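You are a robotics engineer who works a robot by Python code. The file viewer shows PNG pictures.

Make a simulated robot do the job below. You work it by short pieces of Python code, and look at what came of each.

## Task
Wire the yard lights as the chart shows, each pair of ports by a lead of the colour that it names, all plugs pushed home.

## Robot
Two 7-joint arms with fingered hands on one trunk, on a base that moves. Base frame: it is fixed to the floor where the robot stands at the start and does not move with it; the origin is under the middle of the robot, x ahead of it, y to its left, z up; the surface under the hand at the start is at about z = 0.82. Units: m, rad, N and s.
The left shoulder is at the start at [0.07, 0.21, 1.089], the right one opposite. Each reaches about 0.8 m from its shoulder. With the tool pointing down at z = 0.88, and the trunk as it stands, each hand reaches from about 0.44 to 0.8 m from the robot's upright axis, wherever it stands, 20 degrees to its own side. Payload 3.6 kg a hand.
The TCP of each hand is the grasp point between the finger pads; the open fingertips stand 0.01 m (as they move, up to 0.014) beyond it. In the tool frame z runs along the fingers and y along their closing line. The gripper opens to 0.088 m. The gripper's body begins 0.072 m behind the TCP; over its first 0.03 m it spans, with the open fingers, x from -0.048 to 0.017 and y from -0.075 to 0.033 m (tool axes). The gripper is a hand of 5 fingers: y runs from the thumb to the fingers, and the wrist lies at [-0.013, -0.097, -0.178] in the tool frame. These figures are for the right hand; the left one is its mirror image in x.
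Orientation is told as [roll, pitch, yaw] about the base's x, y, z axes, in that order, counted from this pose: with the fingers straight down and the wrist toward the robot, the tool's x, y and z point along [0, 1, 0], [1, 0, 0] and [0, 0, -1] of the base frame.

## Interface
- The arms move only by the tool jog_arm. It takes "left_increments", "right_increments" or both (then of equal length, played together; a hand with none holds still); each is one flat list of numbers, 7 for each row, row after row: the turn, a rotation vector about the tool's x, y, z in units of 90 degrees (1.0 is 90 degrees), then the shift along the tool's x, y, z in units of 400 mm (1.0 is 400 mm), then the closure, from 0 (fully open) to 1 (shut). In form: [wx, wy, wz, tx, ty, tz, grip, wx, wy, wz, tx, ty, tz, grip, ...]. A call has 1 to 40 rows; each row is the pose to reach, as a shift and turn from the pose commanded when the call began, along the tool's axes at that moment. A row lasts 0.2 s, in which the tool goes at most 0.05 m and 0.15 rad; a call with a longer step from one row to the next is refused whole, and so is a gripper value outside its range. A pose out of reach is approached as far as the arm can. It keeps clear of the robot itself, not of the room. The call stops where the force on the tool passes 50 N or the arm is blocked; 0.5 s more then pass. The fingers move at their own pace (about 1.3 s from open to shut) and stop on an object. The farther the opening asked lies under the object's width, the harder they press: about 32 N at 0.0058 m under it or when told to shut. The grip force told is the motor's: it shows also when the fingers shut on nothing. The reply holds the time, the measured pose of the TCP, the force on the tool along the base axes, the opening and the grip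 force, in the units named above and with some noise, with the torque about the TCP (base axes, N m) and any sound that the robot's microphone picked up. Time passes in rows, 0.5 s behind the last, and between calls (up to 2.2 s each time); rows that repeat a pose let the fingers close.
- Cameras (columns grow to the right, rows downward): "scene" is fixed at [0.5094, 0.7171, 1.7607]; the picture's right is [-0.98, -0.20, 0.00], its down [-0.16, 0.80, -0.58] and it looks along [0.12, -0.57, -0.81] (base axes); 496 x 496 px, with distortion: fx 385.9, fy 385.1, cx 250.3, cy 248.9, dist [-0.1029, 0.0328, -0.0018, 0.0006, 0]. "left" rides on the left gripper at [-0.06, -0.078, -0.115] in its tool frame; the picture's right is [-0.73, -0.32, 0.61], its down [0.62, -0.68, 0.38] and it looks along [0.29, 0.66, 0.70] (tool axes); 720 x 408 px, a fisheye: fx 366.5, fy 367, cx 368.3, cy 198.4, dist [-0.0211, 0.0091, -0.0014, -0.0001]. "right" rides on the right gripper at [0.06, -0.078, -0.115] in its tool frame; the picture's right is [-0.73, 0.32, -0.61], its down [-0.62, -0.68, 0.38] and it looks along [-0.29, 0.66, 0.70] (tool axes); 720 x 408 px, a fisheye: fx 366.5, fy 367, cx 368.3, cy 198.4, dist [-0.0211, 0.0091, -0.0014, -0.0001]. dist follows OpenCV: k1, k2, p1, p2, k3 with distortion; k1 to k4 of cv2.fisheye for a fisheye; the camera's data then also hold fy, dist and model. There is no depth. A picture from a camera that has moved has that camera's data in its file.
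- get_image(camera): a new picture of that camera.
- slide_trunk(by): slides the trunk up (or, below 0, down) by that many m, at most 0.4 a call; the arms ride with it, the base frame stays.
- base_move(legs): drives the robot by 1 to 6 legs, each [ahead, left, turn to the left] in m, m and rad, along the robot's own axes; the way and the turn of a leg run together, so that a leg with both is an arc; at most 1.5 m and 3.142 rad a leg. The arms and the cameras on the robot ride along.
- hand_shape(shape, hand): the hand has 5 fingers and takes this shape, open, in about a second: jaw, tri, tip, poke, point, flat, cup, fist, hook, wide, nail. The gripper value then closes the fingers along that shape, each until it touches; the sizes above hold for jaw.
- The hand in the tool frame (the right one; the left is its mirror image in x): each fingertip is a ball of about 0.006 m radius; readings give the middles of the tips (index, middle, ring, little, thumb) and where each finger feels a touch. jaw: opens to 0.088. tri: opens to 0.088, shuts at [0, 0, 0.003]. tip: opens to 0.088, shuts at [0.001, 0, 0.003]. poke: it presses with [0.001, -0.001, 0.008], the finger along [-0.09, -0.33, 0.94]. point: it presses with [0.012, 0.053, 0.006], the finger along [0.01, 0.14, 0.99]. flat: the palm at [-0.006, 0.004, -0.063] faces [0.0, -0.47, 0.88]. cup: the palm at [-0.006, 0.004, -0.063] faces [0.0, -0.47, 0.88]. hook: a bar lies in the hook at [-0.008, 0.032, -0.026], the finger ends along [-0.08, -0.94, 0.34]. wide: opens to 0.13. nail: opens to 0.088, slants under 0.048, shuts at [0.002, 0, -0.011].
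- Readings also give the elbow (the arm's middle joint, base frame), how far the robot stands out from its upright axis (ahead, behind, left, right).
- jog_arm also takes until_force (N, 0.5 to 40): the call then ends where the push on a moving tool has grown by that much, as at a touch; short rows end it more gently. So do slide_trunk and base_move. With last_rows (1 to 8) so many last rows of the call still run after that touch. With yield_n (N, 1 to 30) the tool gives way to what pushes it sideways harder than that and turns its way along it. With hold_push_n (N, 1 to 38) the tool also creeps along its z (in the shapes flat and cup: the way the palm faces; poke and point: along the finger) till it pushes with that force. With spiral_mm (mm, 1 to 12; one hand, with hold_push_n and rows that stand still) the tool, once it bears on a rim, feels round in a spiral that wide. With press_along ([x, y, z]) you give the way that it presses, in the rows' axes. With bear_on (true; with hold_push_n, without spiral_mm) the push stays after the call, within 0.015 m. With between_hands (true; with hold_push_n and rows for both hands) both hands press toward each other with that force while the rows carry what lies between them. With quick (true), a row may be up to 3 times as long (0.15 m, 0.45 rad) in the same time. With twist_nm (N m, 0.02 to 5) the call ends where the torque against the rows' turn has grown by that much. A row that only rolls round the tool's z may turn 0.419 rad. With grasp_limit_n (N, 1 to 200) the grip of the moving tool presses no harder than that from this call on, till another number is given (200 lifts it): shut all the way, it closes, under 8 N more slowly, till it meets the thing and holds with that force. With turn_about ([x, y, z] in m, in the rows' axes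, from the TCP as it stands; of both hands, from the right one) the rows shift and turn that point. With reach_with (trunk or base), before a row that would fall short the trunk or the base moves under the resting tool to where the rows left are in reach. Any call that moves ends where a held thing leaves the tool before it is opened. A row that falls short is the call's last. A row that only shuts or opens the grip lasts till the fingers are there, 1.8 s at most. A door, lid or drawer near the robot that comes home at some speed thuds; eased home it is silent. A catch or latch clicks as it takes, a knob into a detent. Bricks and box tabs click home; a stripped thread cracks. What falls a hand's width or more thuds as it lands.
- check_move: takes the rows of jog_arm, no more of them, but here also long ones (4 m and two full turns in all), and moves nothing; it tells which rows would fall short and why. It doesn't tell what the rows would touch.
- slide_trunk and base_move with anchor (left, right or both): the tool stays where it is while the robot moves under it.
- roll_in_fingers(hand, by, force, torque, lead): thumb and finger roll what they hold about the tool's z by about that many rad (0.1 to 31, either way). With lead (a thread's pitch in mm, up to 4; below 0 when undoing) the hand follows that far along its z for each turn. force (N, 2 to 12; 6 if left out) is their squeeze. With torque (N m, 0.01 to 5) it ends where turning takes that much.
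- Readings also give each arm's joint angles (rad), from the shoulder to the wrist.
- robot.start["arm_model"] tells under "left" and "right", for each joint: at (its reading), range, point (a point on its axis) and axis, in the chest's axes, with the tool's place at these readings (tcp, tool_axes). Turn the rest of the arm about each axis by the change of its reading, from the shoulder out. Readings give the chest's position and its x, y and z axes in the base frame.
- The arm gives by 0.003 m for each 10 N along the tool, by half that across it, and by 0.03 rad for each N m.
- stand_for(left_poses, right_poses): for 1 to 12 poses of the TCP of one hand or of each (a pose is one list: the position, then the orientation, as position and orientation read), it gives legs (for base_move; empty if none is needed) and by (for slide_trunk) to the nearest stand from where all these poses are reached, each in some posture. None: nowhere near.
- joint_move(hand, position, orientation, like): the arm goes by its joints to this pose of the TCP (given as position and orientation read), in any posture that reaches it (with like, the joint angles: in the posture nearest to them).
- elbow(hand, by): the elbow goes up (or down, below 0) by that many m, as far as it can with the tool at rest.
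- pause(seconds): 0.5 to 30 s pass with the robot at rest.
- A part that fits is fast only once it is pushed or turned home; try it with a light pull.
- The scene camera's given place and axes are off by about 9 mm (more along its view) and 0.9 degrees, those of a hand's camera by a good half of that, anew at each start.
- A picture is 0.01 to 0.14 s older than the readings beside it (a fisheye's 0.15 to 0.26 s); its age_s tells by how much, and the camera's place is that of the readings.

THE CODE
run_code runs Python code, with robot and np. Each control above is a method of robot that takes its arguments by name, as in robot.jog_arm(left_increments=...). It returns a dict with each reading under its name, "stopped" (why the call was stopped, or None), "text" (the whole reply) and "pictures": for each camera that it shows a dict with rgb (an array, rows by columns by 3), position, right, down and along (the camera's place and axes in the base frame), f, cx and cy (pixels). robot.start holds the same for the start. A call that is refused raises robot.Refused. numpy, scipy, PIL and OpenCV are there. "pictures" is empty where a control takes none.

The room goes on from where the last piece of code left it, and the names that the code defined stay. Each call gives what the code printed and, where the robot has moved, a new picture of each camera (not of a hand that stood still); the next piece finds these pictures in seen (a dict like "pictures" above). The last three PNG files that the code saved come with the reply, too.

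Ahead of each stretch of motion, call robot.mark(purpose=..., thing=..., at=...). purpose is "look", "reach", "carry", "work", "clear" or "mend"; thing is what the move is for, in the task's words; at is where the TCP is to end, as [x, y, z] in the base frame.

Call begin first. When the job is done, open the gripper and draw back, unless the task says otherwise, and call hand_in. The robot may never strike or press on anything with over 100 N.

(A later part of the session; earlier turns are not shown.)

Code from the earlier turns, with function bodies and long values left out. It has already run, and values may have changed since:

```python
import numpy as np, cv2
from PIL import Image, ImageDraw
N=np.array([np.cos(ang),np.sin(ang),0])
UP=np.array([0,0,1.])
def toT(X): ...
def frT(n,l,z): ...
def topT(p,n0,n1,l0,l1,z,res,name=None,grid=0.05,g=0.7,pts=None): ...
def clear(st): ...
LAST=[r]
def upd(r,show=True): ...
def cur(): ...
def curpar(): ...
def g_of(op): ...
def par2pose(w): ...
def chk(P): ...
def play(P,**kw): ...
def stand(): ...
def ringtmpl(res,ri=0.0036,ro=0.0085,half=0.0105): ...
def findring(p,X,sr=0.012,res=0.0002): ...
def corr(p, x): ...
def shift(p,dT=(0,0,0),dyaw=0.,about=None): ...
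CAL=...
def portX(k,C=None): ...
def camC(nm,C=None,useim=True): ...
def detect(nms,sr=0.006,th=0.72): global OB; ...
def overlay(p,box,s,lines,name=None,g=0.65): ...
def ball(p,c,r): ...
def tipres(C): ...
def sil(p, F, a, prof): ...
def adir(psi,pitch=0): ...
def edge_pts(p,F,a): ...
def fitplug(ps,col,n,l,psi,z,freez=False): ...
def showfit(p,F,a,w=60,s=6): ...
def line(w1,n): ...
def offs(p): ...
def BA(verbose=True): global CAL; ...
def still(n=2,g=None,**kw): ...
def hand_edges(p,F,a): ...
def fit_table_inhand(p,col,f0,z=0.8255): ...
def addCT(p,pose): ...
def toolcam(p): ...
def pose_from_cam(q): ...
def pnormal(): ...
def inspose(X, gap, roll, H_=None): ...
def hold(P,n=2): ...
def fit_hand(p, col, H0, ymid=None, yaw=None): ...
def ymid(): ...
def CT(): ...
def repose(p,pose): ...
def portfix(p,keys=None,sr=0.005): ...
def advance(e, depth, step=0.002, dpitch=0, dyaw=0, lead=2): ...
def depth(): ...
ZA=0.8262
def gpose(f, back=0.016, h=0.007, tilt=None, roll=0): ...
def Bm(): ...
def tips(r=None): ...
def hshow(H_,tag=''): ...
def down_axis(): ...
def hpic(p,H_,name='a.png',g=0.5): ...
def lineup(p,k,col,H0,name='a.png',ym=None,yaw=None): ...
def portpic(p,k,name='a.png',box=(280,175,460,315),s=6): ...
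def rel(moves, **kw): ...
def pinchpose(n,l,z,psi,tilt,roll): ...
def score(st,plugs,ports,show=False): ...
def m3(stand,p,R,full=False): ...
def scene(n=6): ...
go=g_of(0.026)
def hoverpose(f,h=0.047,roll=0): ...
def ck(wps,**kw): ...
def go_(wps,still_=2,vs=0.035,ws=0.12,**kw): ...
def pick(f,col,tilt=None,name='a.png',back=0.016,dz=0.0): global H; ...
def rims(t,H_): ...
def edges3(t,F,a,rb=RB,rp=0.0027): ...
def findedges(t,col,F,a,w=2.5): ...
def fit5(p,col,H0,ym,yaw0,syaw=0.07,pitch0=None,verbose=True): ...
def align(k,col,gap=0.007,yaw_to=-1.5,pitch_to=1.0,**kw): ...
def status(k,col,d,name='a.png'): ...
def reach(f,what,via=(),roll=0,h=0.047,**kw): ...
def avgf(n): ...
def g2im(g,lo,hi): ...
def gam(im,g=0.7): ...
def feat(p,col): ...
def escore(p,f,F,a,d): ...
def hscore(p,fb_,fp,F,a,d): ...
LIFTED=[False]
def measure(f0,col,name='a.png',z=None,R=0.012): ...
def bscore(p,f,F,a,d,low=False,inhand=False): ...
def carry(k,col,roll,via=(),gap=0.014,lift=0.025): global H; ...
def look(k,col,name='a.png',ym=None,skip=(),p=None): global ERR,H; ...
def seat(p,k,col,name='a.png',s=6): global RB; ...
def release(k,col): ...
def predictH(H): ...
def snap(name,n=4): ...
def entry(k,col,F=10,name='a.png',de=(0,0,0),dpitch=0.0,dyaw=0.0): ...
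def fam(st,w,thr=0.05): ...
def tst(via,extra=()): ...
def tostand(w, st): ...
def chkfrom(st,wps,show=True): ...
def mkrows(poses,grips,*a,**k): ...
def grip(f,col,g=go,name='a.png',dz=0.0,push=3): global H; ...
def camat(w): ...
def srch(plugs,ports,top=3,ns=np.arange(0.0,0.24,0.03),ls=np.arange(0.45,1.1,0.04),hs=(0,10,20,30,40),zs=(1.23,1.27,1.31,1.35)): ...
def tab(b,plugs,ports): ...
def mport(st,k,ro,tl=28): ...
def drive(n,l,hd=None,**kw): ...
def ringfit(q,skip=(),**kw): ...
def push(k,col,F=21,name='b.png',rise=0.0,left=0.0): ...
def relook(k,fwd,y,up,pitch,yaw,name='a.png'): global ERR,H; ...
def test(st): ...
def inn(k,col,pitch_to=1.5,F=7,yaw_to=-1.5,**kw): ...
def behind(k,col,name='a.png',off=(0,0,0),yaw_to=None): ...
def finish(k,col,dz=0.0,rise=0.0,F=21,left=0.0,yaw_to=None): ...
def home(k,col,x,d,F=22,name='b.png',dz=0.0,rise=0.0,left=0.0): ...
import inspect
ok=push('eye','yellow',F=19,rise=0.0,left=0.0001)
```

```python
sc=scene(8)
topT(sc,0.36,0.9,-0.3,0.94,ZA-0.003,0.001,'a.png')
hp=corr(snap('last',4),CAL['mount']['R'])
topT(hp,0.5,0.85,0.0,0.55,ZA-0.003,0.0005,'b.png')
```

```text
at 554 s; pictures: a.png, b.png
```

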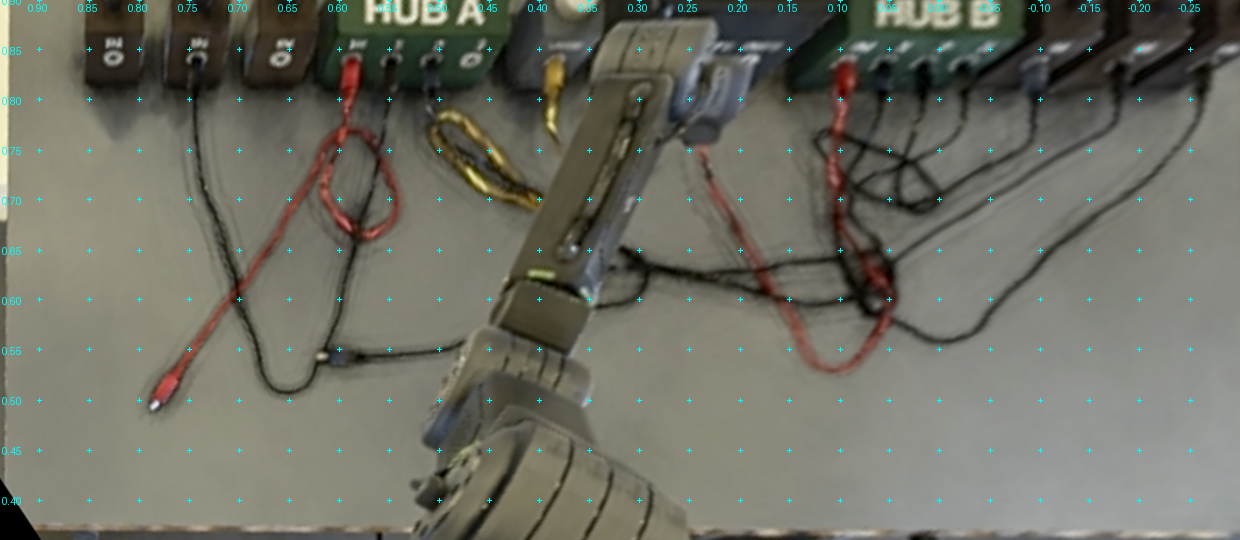

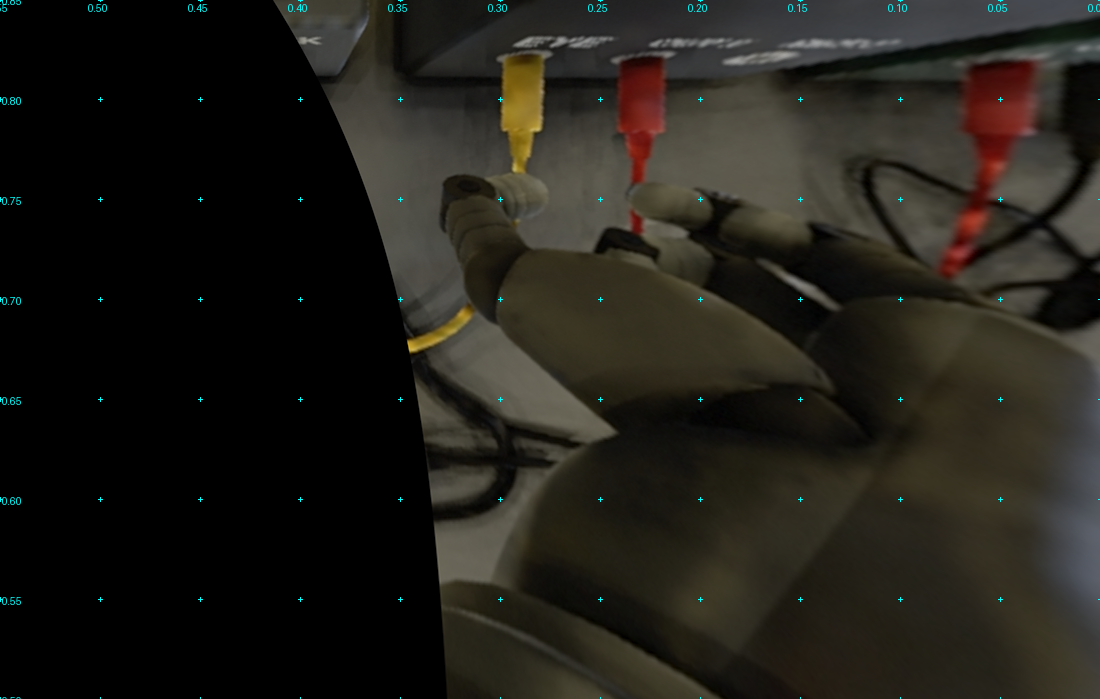

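```python
TILT=32
f0=np.array([0.617,0.358,92.])
print(curpar(),hoverpose(f0,roll=0,h=0.047),gpose(f0,h=0.0105,back=0.017))
via=[(0.70,0.315,0.90,35,28,0)]
W=[np.r_[v,go] for v in via]+[hoverpose(f0,roll=0,h=0.047),gpose(f0,h=0.0105,back=0.017),hoverpose(f0,roll=0,h=0.06),np.r_[0.63,0.50,0.89,88,32,0,go],np.r_[0.64,0.62,0.89,80,32,0,go]]
for i in range(2,len(W)+1):
    P=ck(W[:i]);print(i,P is not None and len(P))
print(LAST[0]['right_joint angles'])
for w in W: print(np.round(w,3),m3(stand(),*par2pose(w),full=True))
```

```text
[ 0.765  0.313  0.887 -3.362 24.809 -2.292  0.705] [ 0.611  0.311  0.856 92.    32.     0.     0.705] [ 0.617  0.345  0.82  92.    32.     0.     0.705]
2 16
3 18
4 20
5 25
6 29
[-0.049, 0.504, 1.454, 1.086, -0.476, -1.007, 1.506]
[ 0.7    0.315  0.9   35.    28.     0.     0.705] (np.float64(0.6129019476741728), array([-0.528,  0.283,  1.438,  1.387,  0.53 , -0.801,  0.763]))
[ 0.611  0.311  0.856 92.    32.     0.     0.705] (np.float64(0.10329822399266808), array([-0.721,  1.058, -1.425,  0.503, -1.486, -1.302, -1.555]))
[ 0.617  0.345  0.82  92.    32.     0.     0.705] (np.float64(0.11653872897276096), array([-0.47 ,  1.034, -1.811,  0.517, -1.267, -1.28 , -1.593]))
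[ 0.611  0.311  0.869 92.    32.     0.     0.705] (np.float64(0.22820962924734123), array([-0.919,  0.574,  1.036,  0.628,  2.287, -1.078, -1.022]))
[ 0.63   0.5    0.89  88.    32.     0.     0.705] (np.float64(0.4883419147428216), array([-0.659,  0.137,  1.211,  1.632,  1.3  , -0.925, -0.147]))
[ 0.64   0.62   0.89  80.    32.     0.     0.705] (np.float64(0.5193340446183838), array([-0.633,  0.118,  0.887,  1.901,  0.725, -0.737,  0.556]))
at 554 s; pictures: scene
```

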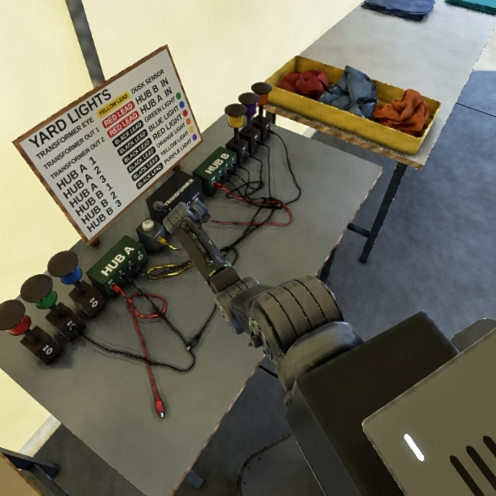

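```python
st=stand()
for z in (1.32,1.30,1.28):
    for tl in (27,29,32):
        TILT=tl
        print(z,tl,[round(float(m3(st[:3]+(z,),*par2pose(w))),2) for w in (hoverpose(f0,roll=0,h=0.047),gpose(f0,h=0.0105,back=0.017))])
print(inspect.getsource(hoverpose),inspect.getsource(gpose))
```

```text
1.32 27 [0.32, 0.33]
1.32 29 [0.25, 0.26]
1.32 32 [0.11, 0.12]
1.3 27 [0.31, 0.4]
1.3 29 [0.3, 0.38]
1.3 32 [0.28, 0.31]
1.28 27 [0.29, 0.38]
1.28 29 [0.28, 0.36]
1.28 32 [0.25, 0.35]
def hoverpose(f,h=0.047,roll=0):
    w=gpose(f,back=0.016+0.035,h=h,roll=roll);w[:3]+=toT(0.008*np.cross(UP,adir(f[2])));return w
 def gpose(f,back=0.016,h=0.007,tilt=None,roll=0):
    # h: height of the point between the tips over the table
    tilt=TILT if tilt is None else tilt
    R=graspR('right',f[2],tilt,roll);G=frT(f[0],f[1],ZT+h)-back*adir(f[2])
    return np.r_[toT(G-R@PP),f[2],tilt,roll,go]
at 554 s; pictures: none, as the robot has not moved
```

```python
TILT=32
reach(f0,'black lead plug (for the red light)',via=[(0.70,0.315,0.905,35,28,0)],h=0.069)
r=upd(robot.slide_trunk(by=-0.02));print(stand(),curpar())
f=measure(f0,'black')
hp=corr(snap('last',6),CAL['mount']['R'])
topT(hp,0.53,0.78,0.2,0.55,ZA-0.002,0.0004,'b.png',g=0.6)
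sc=scene(8)
topT(sc,0.45,0.87,-0.1,0.7,ZA-0.003,0.0007,'c.png')
```

```text
t 557.9 stop None T [0.6098, 0.3068, 0.8775] F(n,l,z) [ 0.4  0.7 -0.8] M [ 0.   -0.01 -0.01] open 0.0262 gf 0.0 q [-0.72  0.5   1.55  0.68  1.65 -1.27 -0.91]
   ["right joints allow a turn about the tool's z of: [2.269, 0.0]"]
t 558.8 stop None T [0.6104, 0.3068, 0.859] F(n,l,z) [ 0.3 -0.1  0. ] M [-0.01  0.01  0.  ] open 0.0262 gf 0.1 q [-0.73  0.5   1.54  0.68  1.66 -1.27 -0.91]
(np.float64(0.060959282527988295), np.float64(0.686974399722197), np.float64(59.27358071473899), np.float64(1.2996)) [ 0.61   0.307  0.859 91.863 32.028 -0.115  0.705]
plug [0.6269, 0.3646, 96.3974, 0.8262] score 0.76
at 559 s; pictures: scene, right, left, a.png, b.png, c.png
```

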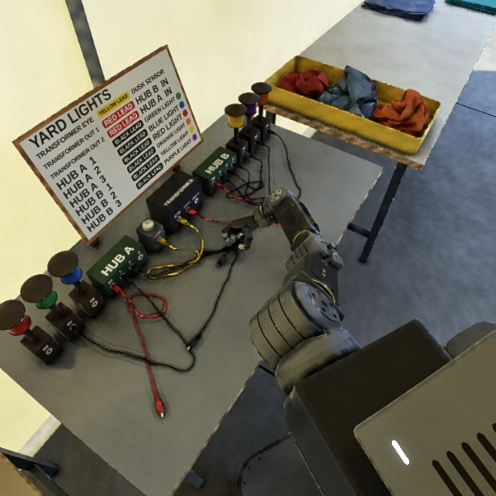

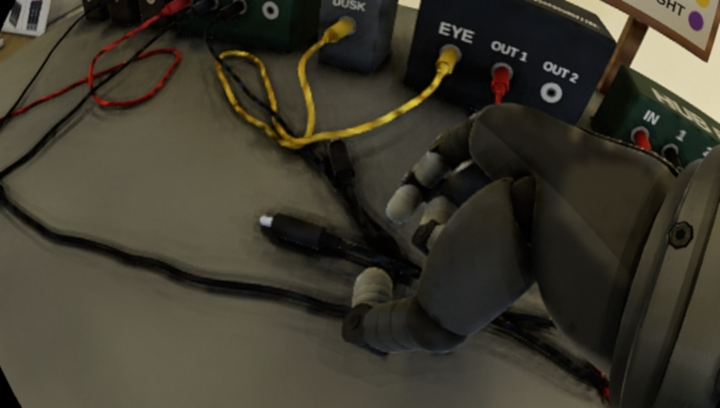

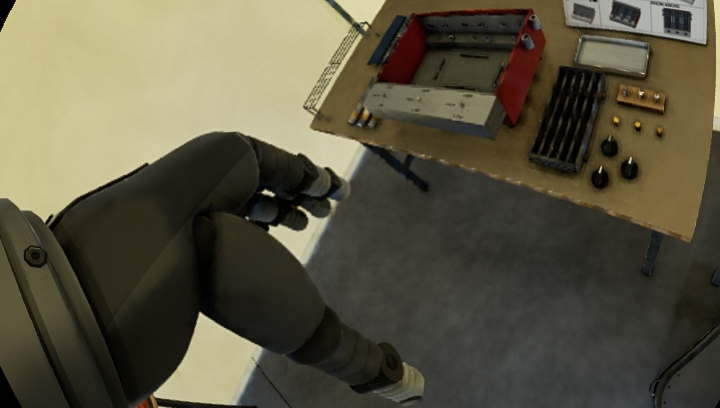

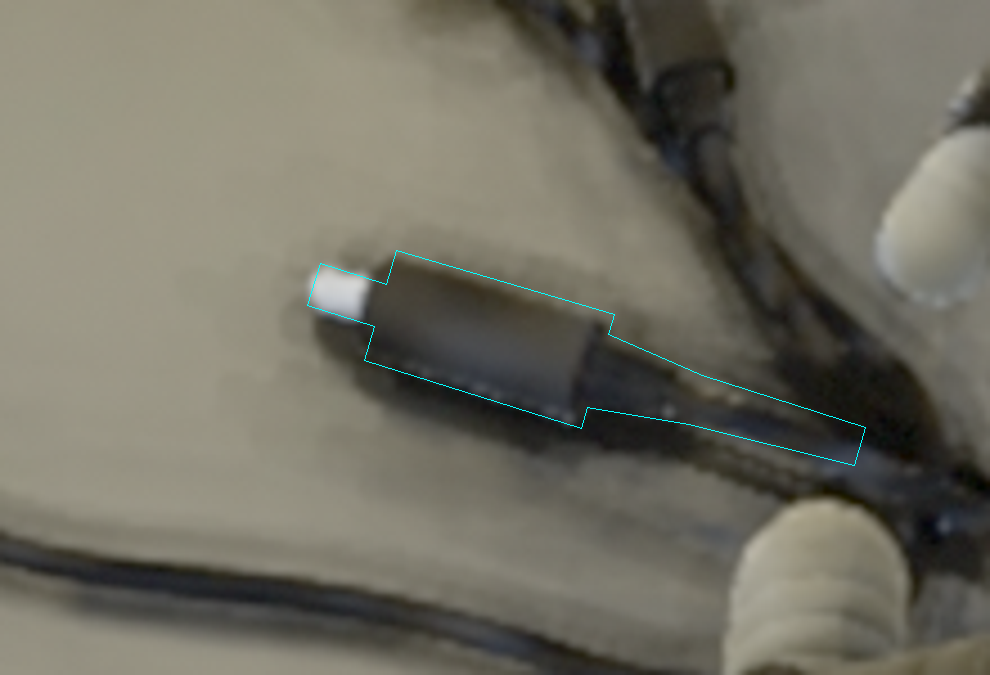

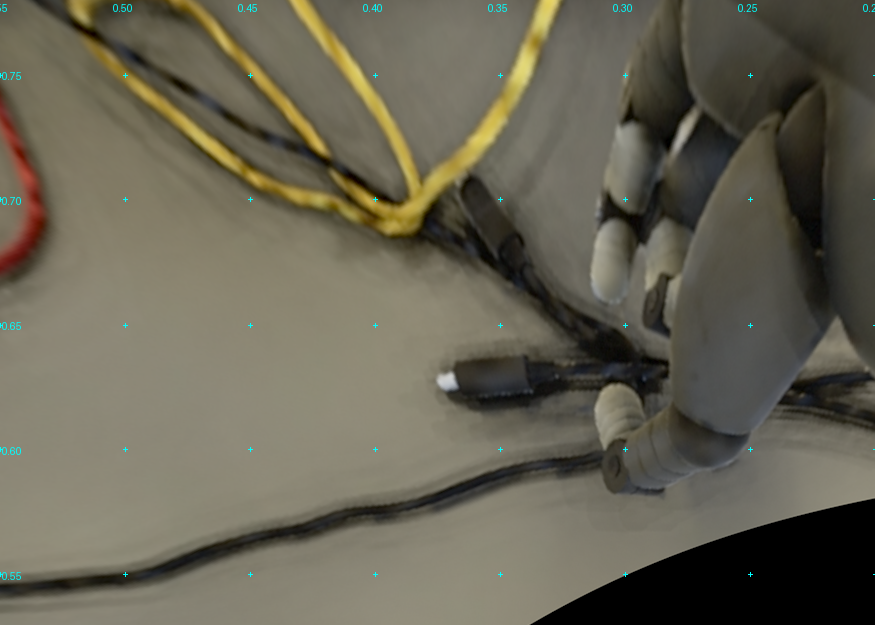

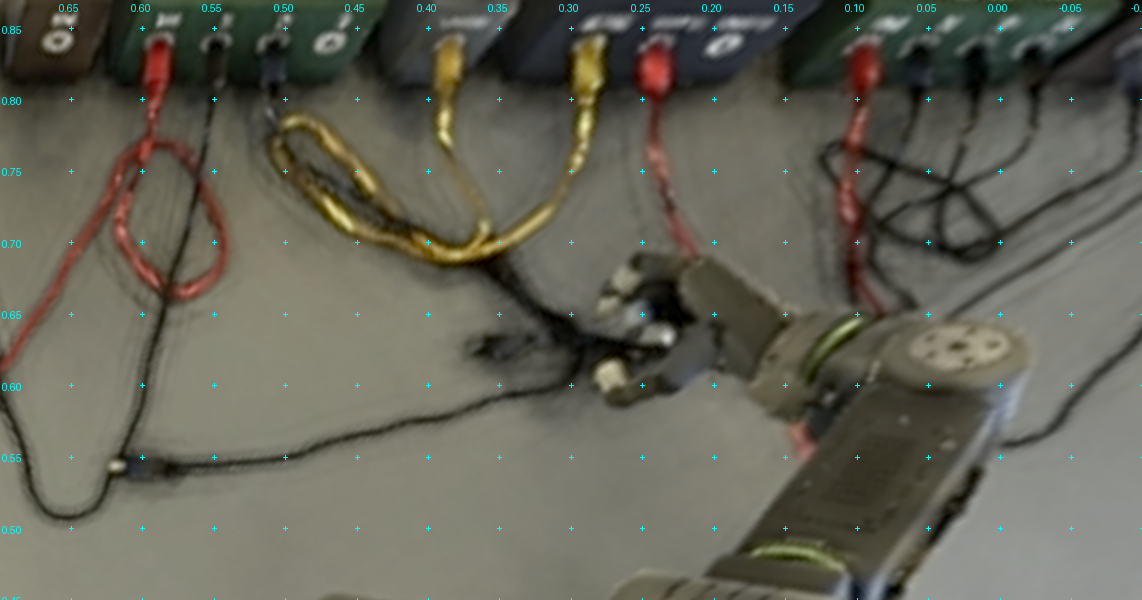

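```python
TILT=28.5;LIM=8;LIFTED[0]=False
H=pick(f,'black',back=0.017)
```

```text
t 560.4 stop None T [0.6289, 0.3511, 0.8188] F(n,l,z) [-0.1 -1.   0.3] M [ 0.04 -0.01 -0.01] open 0.0262 gf 0.1 q [-0.62  0.5   1.44  0.71  1.59 -1.18 -0.95]
   ["right joints allow a turn about the tool's z of: [2.269, -0.175]"]
t 563.5 stop None T [0.6292, 0.3504, 0.8145] F(n,l,z) [0.6 0.8 2.7] M [-0.03  0.03  0.03] open 0.0069 gf 7.8 q [-0.61  0.51  1.44  0.68  1.59 -1.18 -0.97]
   ["right joints allow a turn about the tool's z of: [2.269, -0.175]"]
  (fwd,y,up) mm from pinch: idx [0.7 7.5 0.2] thumb [ -1.2 -13.3   0.4] touch [[1.4, 3.9, -0.7], None, None, None, [-0.4, -9.2, 0.3]]
  pinch height 5.7
on table front (fwd,y,up) [17.6 -2.3  0.9] at tips [ 0.  -0.2  0.9] pitch -0.2 yaw -6.8 score 0.48
at 566 s; pictures: scene, right, a.png
```

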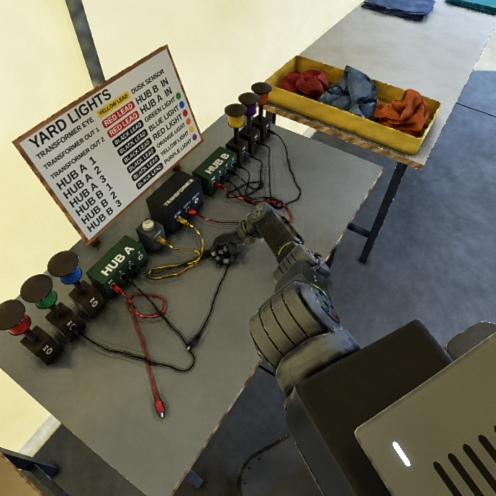

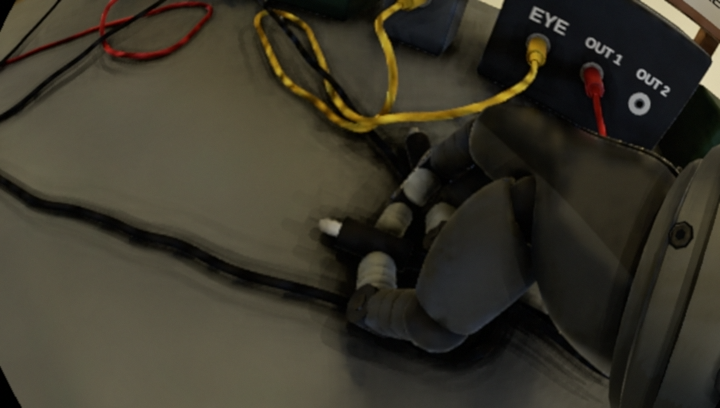

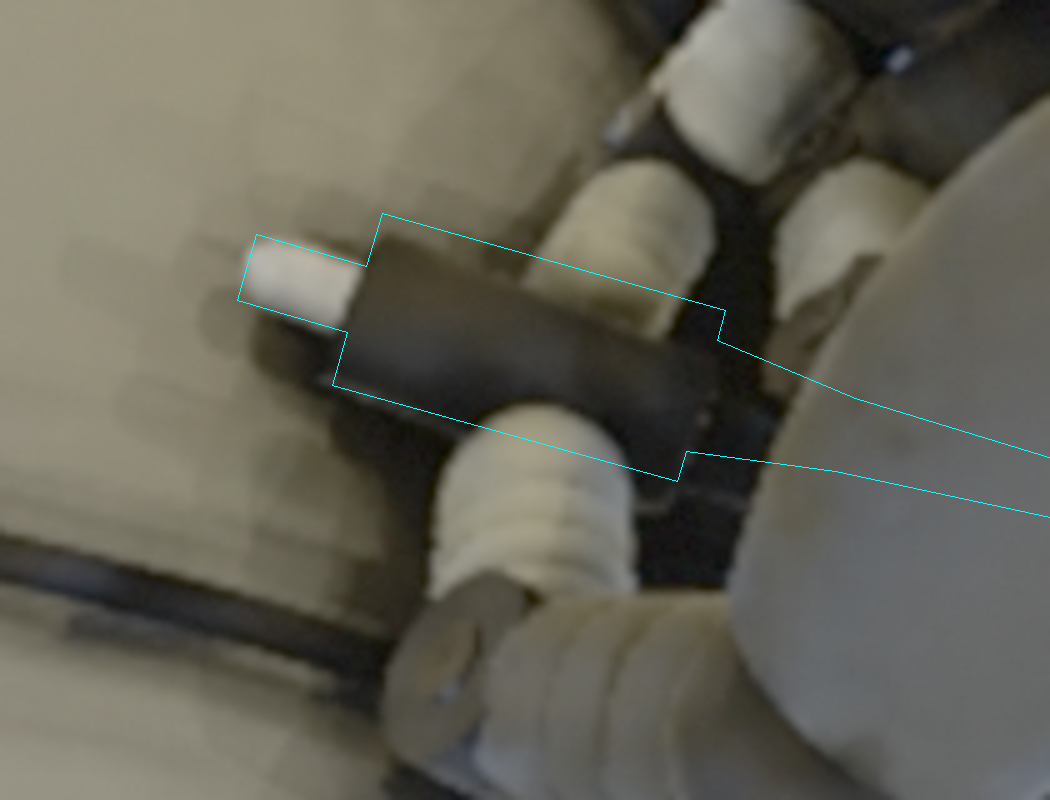

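```python
robot.mark(purpose='carry',thing='black lead plug to the RED LIGHT, drawing its cord out of the other cords',at=frT(*inspose(portX('red'),-0.005,-3)[:3]).tolist())
r=upd(robot.slide_trunk(by=0.05));tips();print(stand())
r=go_([np.r_[0.632,0.40,0.872,95,28.5,0,1.0],np.r_[0.635,0.53,0.878,90,28.5,0,1.0]],vs=0.02,ws=0.1,still_=3);tips()
print(toT(LAST[0]['right_mean force']))
sc=scene(8)
topT(sc,0.45,0.87,-0.25,0.7,ZA-0.003,0.0008,'c.png')
p=snap('last',4);hpic(p,predictH(H),'a.png')
```

```text
t 568.6 stop None T [0.6304, 0.3509, 0.8644] F(n,l,z) [-0.4 -0.5 -0.5] M [ 0.02  0.01 -0.03] open 0.0063 gf 7.7 q [-0.61  0.51  1.44  0.68  1.59 -1.18 -0.97]
  (fwd,y,up) mm from pinch: idx [0.7 7.5 0.2] thumb [ -1.2 -13.3   0.4] touch [[0.5, 4.2, -0.4], None, None, None, [-0.4, -9.2, -0.2]]
(np.float64(0.061562799689368), np.float64(0.6876345262524322), np.float64(59.27358071473899), np.float64(1.3495))
t 572.0 stop None T [0.632, 0.5315, 0.8799] F(n,l,z) [-0.3 -2.7 -0.5] M [ 0.   -0.03  0.01] open 0.0063 gf 7.7 q [-0.53  0.1   1.18  1.59  1.15 -0.91 -0.22]
   ["right joints allow a turn about the tool's z of: [1.047, -1.396]"]
  (fwd,y,up) mm from pinch: idx [0.7 7.5 0.2] thumb [ -1.2 -13.3   0.4] touch [[1.5, 3.8, -0.8], None, None, None, [-0.4, -8.5, -0.2]]
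[ 0.118 -1.005 -0.1  ]
at 572 s; pictures: scene, right, left, c.png, a.png
```

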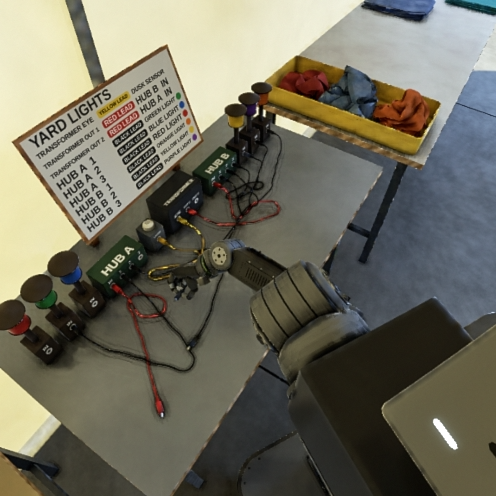

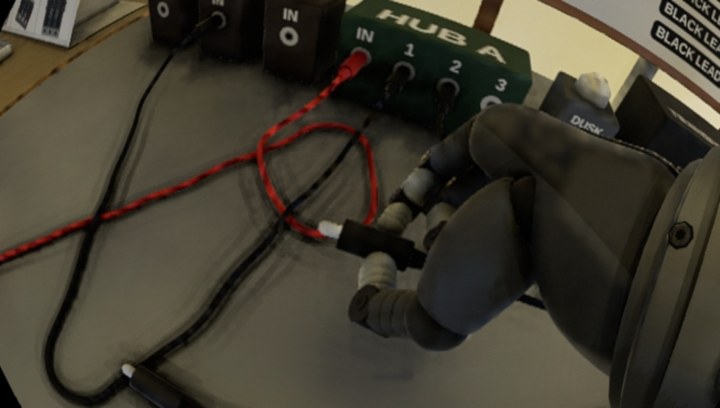

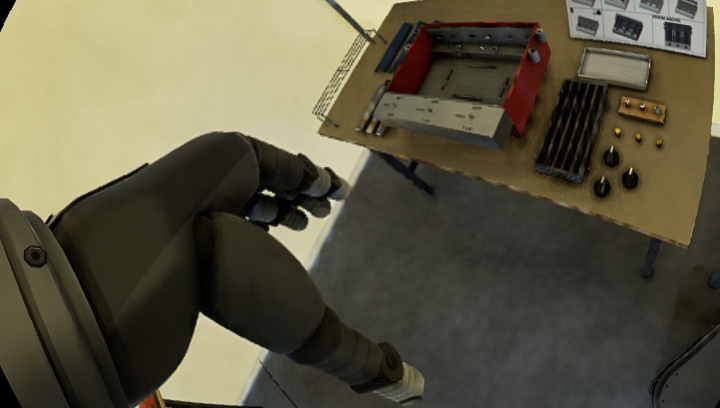

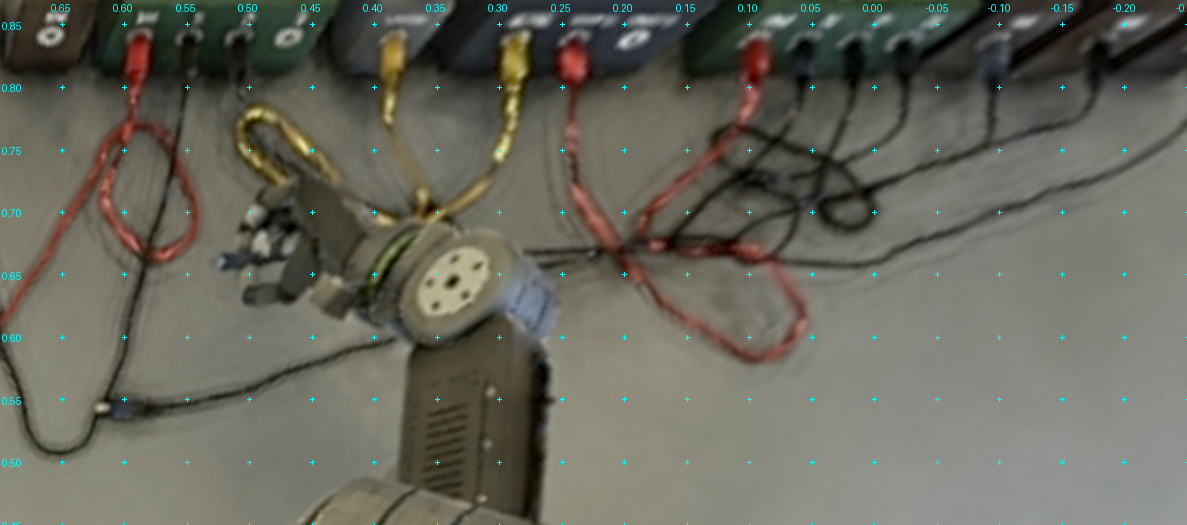

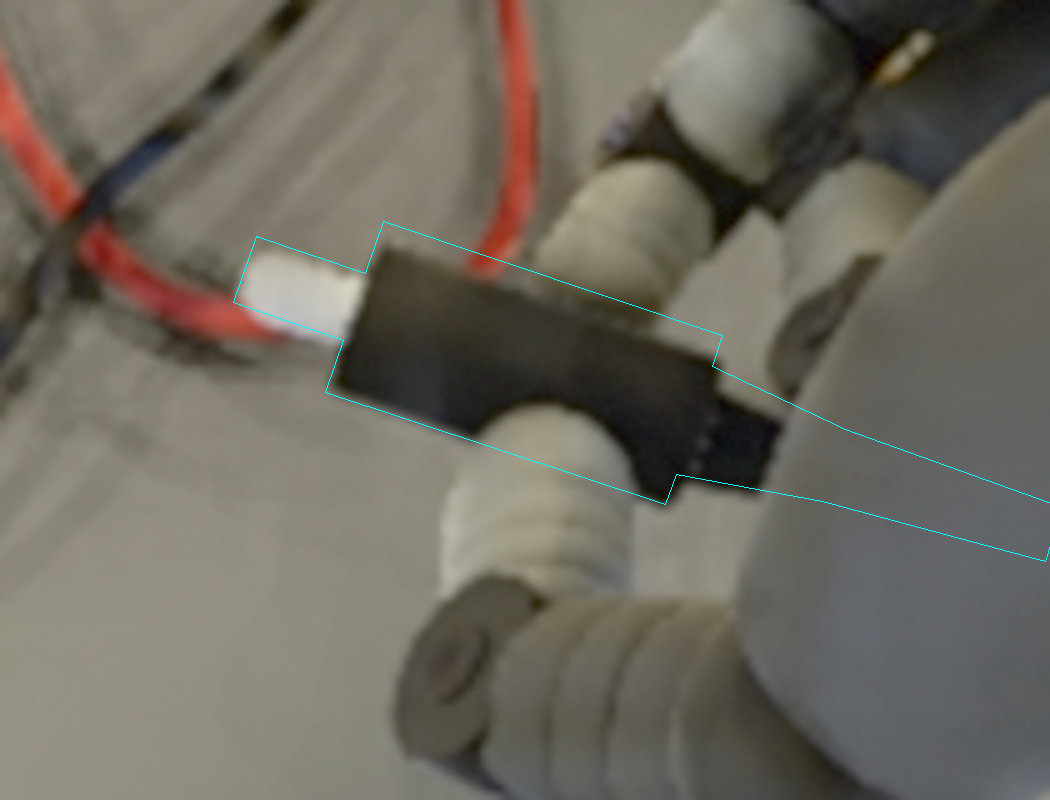

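```python
sc=scene(16)
topT(sc,0.55,0.86,-0.15,0.45,ZA+0.005,0.0005,'a.png',g=0.6)
im=gam(sc['rgb'][150:300,160:300],0.6)
Image.fromarray(im).resize((980,1050),Image.LANCZOS).save('b.png')
r=upd(robot.pause(seconds=1.0));print(toT(r['right_mean force']))
```

```text
t 573.0 stop None T [0.6321, 0.5315, 0.8799] F(n,l,z) [ 0.  -1.7 -0.3] M [ 0.02  0.04 -0.01] open 0.0063 gf 7.7 q [-0.53  0.1   1.18  1.59  1.15 -0.91 -0.22]
[-0.249 -1.306 -0.4  ]
at 573 s; pictures: scene, a.png, b.png
```

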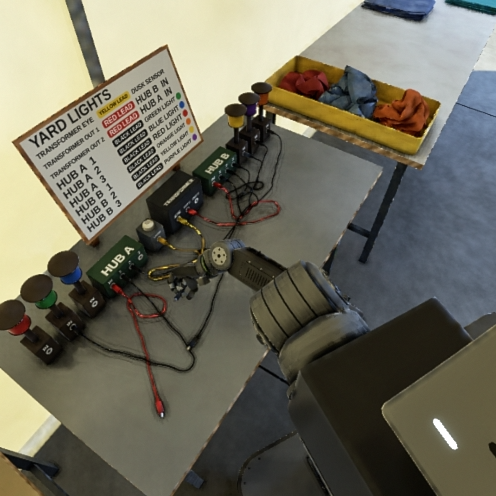

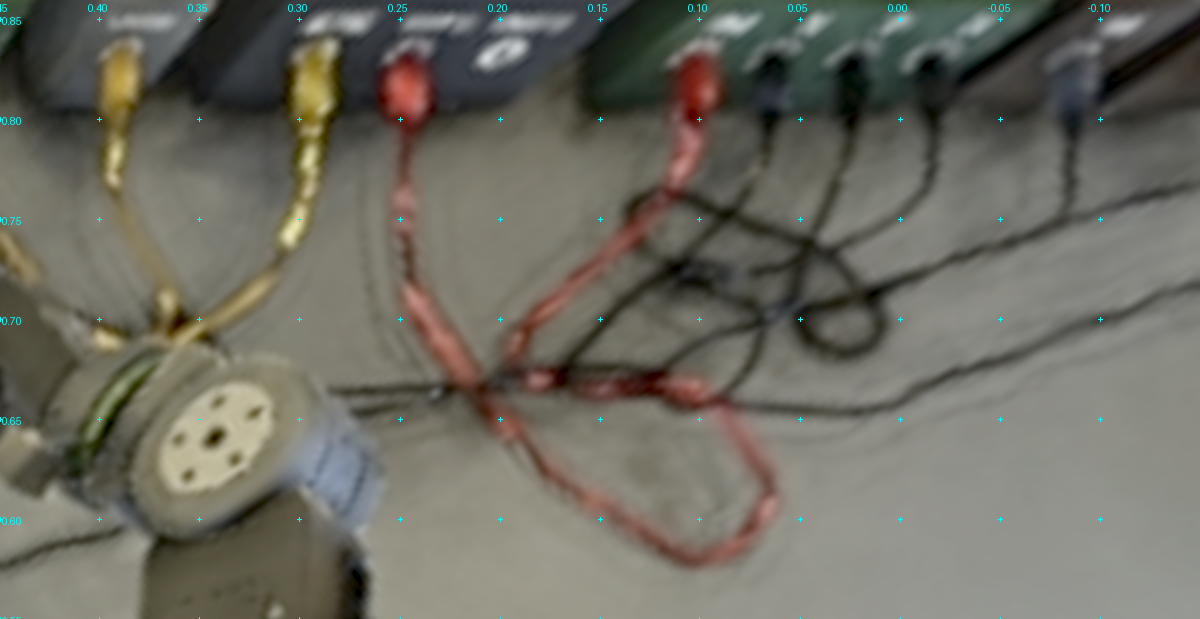

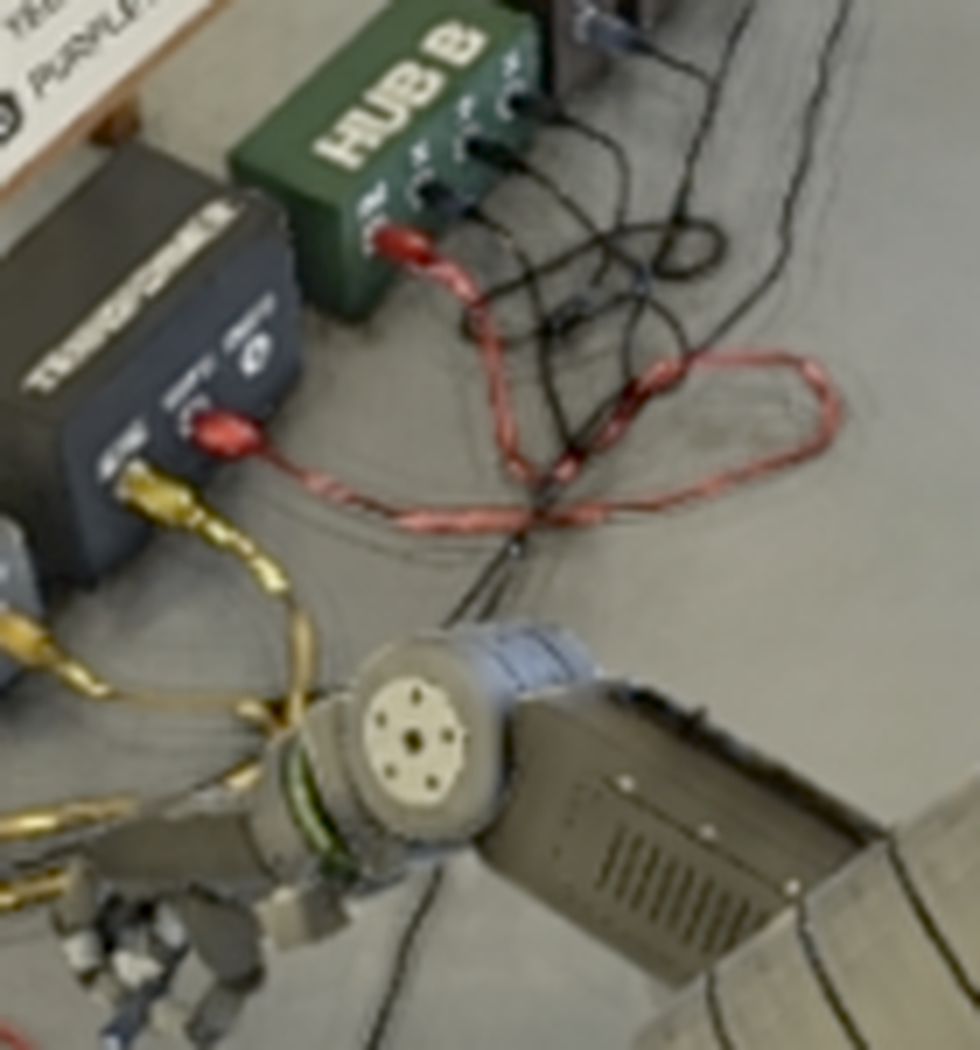

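```python
P=ck([np.r_[0.64,0.66,0.88,85,28.5,0,1.0]],vs=0.006,ws=0.05)
r=play(hold(P,3),until_force=4);tips()
print(toT(LAST[0]['right_mean force']) if 'right_mean force' in LAST[0] else None)
sc=scene(12)
topT(sc,0.5,0.86,-0.2,0.6,ZA+0.005,0.0007,'c.png',g=0.6)
p=snap('last',4);hpic(p,predictH(H),'a.png')
```

```text
t 579.2 stop None T [0.64, 0.6594, 0.8796] F(n,l,z) [ 0.4 -2.2  0. ] M [0.01 0.01 0.01] open 0.0064 gf 8.6 q [-0.35 -0.02  0.98  1.79  0.65 -0.86  0.2 ]
   ["right joints allow a turn about the tool's z of: [2.793, -2.967]"]
  (fwd,y,up) mm from pinch: idx [2.2 7.4 0.4] thumb [ -1.2 -13.3   0.4] touch [[0.6, 3.2, 0.4], None, None, None, [-0.1, -8.5, -0.0]]
[ 0.322 -2.179  0.01 ]
at 581 s; pictures: scene, right, c.png, a.png
```

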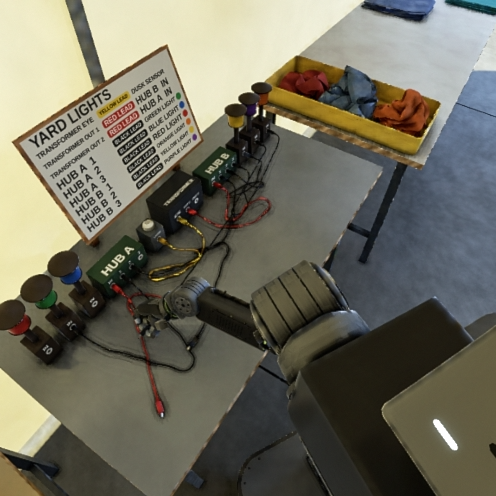

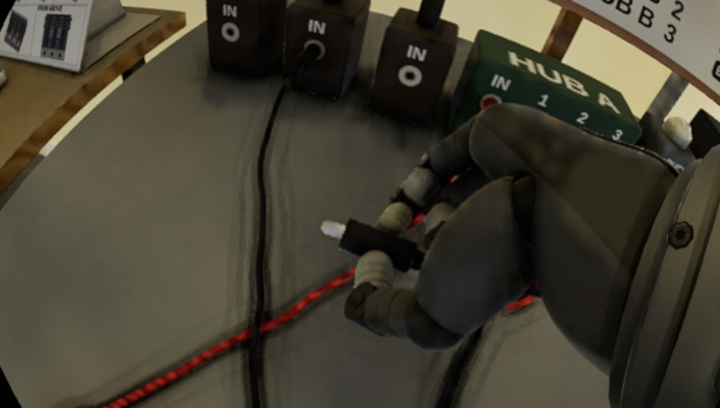

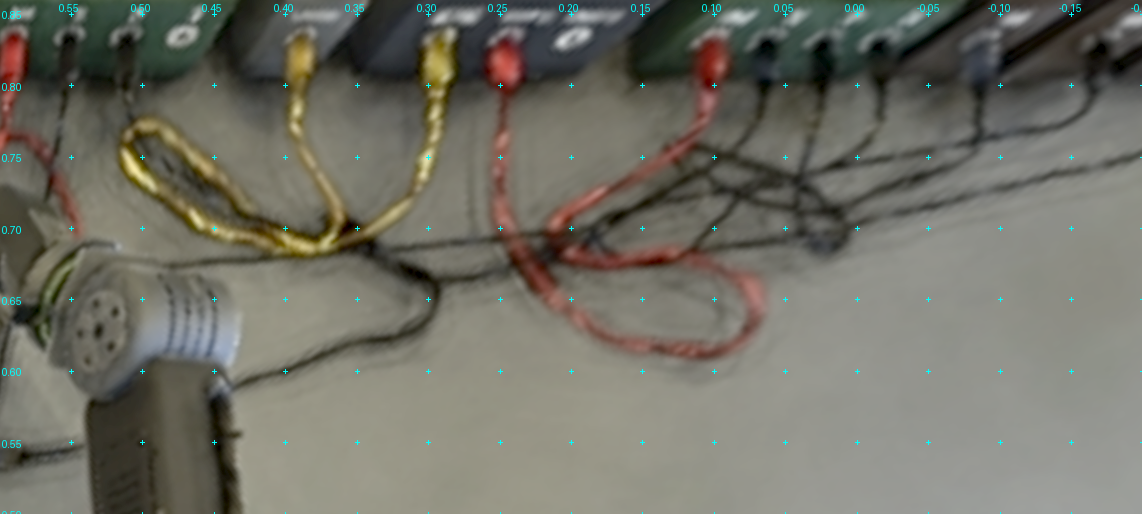

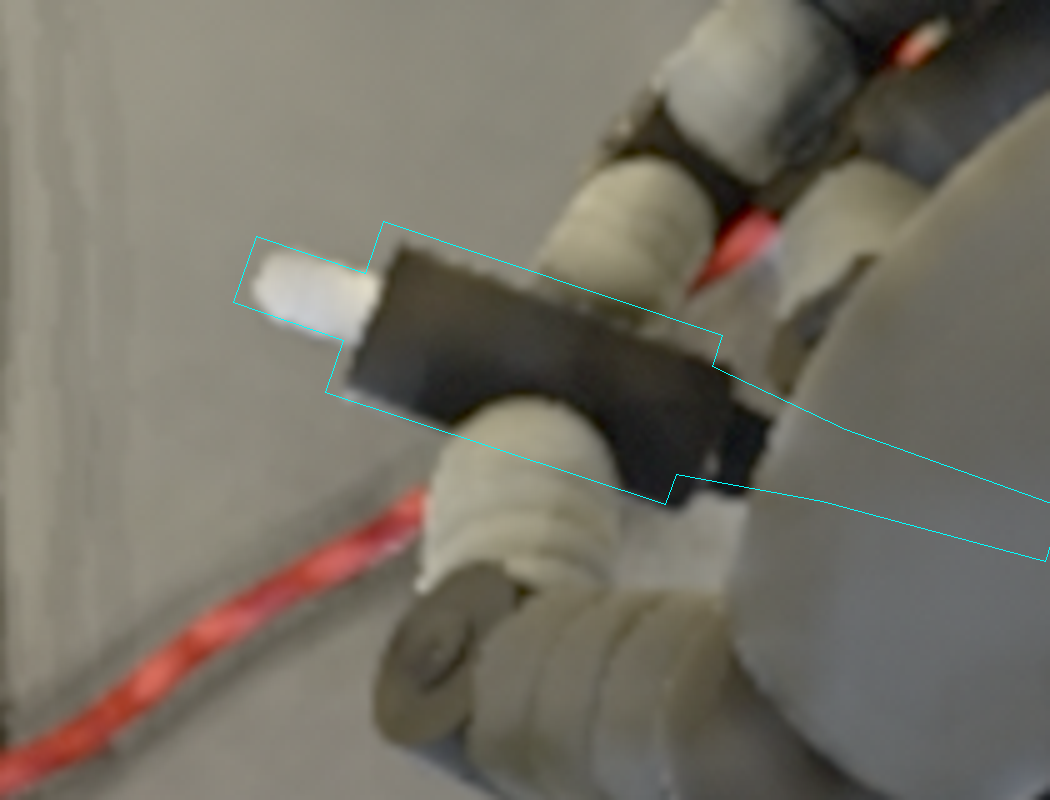

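```python
r=drive(0.066,0.79,56,until_force=3.5);tips()
print(curpar())
sc=scene(12)
topT(sc,0.5,0.86,-0.2,0.6,ZA+0.005,0.0007,'c.png',g=0.6)
p=snap('last',4);hpic(p,predictH(H),'a.png')
```

```text
t 583.9 stop None T [0.6418, 0.7276, 0.8786] F(n,l,z) [-0.4 -1.4 -0.5] M [ 0.03 -0.03  0.02] open 0.006 gf 8.0 q [-0.35 -0.02  0.98  1.79  0.65 -0.86  0.2 ]
[ 0.09   0.05  -0.057] [0.3437, 0.7172, 0.614] [ 0.064  0.79  56.18   1.351]
  (fwd,y,up) mm from pinch: idx [ 1.5  7.7 -0.5] thumb [ -1.5 -13.4   0.4] touch [[-0.4, 4.1, -0.8], None, None, None, [-0.1, -8.0, -0.7]]
[ 0.642  0.728  0.879 81.894 28.533  0.458  1.   ]
at 584 s; pictures: scene, right, left, c.png, a.png
```

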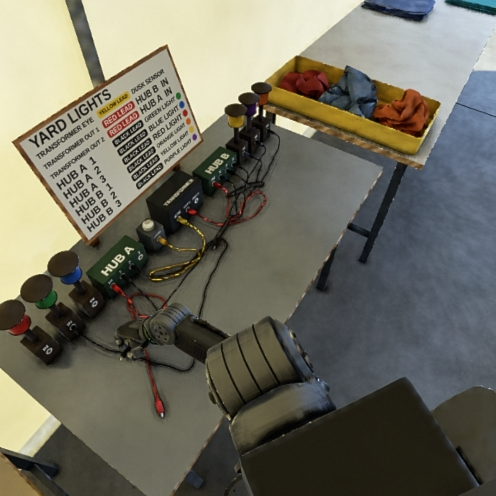

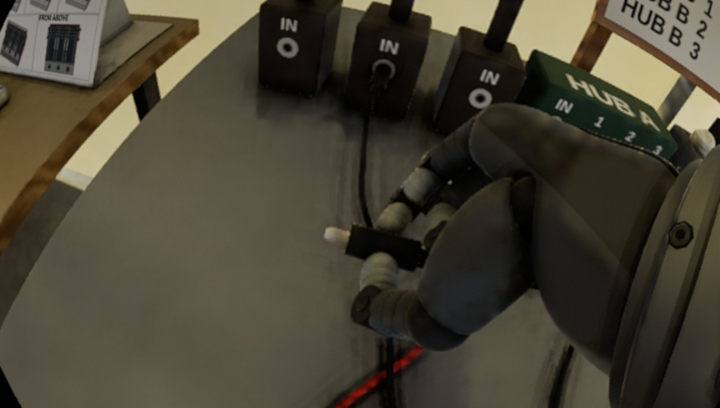

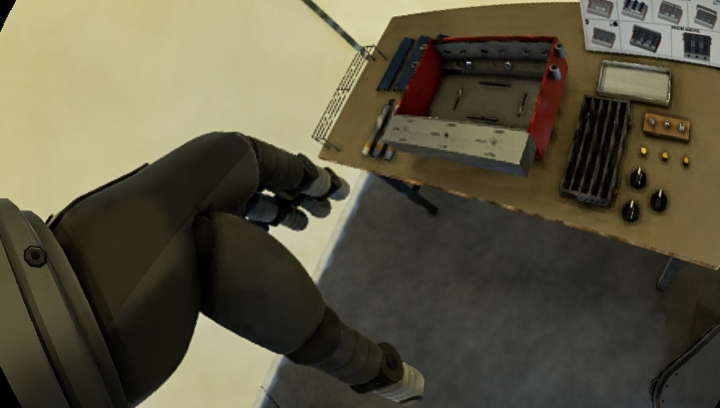

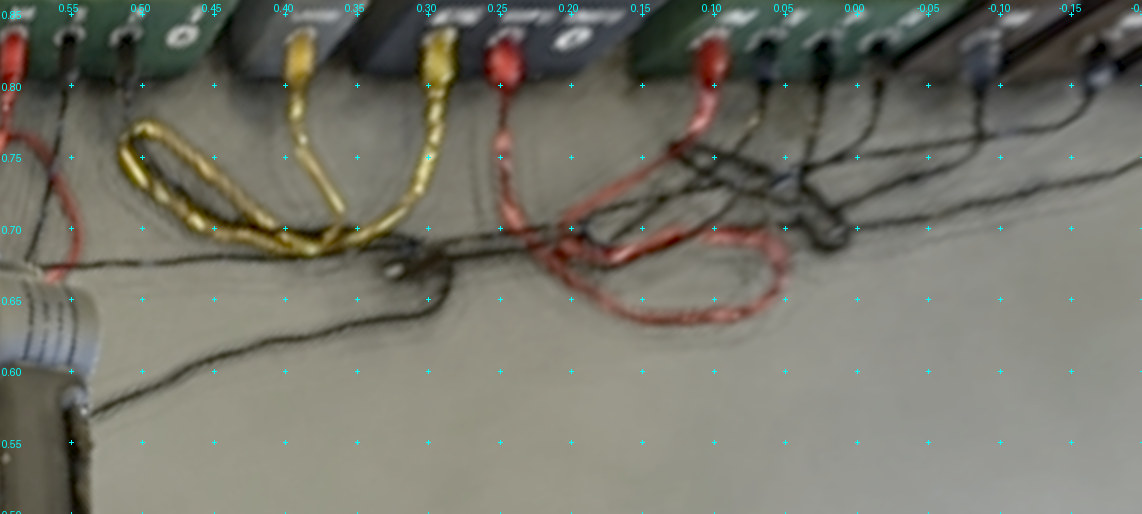

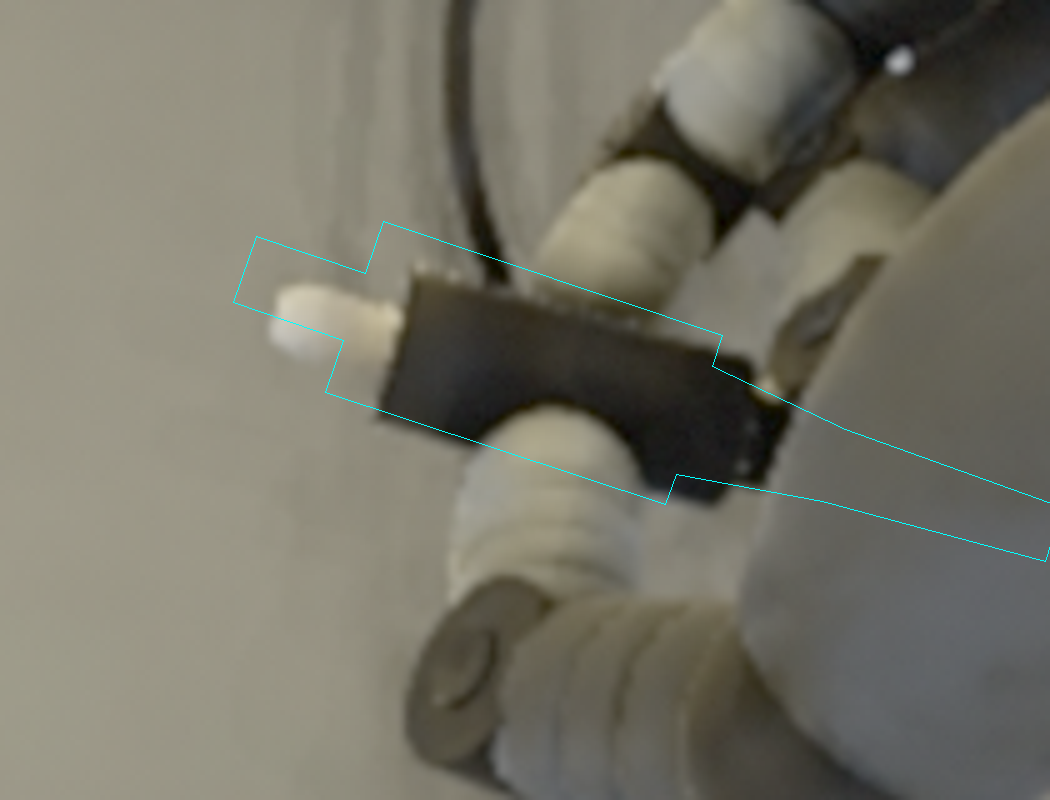

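```python
S1=(0.072,0.89,53,1.351)
print(ck([np.r_[0.66,0.76,0.915,96,33,0,1.0]]) is not None)
for w in [(0.66,0.83,0.915,93,33,0),(0.66,0.90,0.92,93,33,0),(0.66,0.94,0.92,93,33,0),(0.70,0.94,0.92,90,33,0)]:
    print(w,m3(S1,*par2pose(np.r_[w,1.0]),full=True))
print(robot.start['arm_model']['right'].keys() if isinstance(robot.start['arm_model']['right'],dict) else robot.start['arm_model']['right'])
print(robot.start['arm_model']['right'])
```

```text
True
(0.66, 0.83, 0.915, 93, 33, 0) (np.float64(0.6007611789975562), array([-0.551,  0.292,  0.755,  1.774,  0.971, -0.77 ,  0.265]))
(0.66, 0.9, 0.92, 93, 33, 0) (np.float64(0.6612081081007122), array([-0.491,  0.344,  0.568,  1.84 ,  0.706, -0.743,  0.581]))
(0.66, 0.94, 0.92, 93, 33, 0) (np.float64(0.6690007289047768), array([-0.481,  0.478,  0.385,  1.844,  0.527, -0.685,  0.901]))
(0.7, 0.94, 0.92, 90, 33, 0) (np.float64(0.7433268303629759), array([-0.409,  0.585,  0.334,  1.728,  0.518, -0.657,  1.009]))
dict_keys(['at', 'range', 'point', 'axis', 'slides', 'tcp', 'tool_axes'])
{'at': [2.30174, 0.56444, -1.77849, 1.53484, 1.64811, -1.41162, 0.95749], 'range': [[-1.15192, 2.96706], [-0.40143, 2.56563], [-2.56563, 2.56563], [0.03491, 2.51327], [-2.86234, 2.86234], [-1.41372, 1.41372], [-3.00197, 3.00197]], 'point': [[0.0674, -0.143, 0.0002], [0.0674, -0.2109, 0.0002], [0.1251, -0.2602, 0.0522], [0.2753, -0.351, 0.1793], [0.3442, -0.2923, 0.2159], [0.4529, -0.1325, 0.259], [0.4861, -0.1325, 0.2152]], 'axis': [[0.0, -1.0, -0.0006], [0.6693, 0.0004, -0.743], [0.6277, -0.5352, 0.5652], [-0.573, 0.1738, 0.8009], [0.5491, 0.8069, 0.2178], [0.6508, -0.5763, 0.4943], [0.6047, -0.0002, -0.7964]], 'slides': [False, False, False, False, False, False, False], 'tcp': [0.5504, -0.1199, 0.0815], 'tool_axes': [[0.0009, 1.0, 0.0004], [1.0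, -0.0009, 0.0037], [0.0037, 0.0004, -1.0]]}
at 584 s; pictures: scene
```

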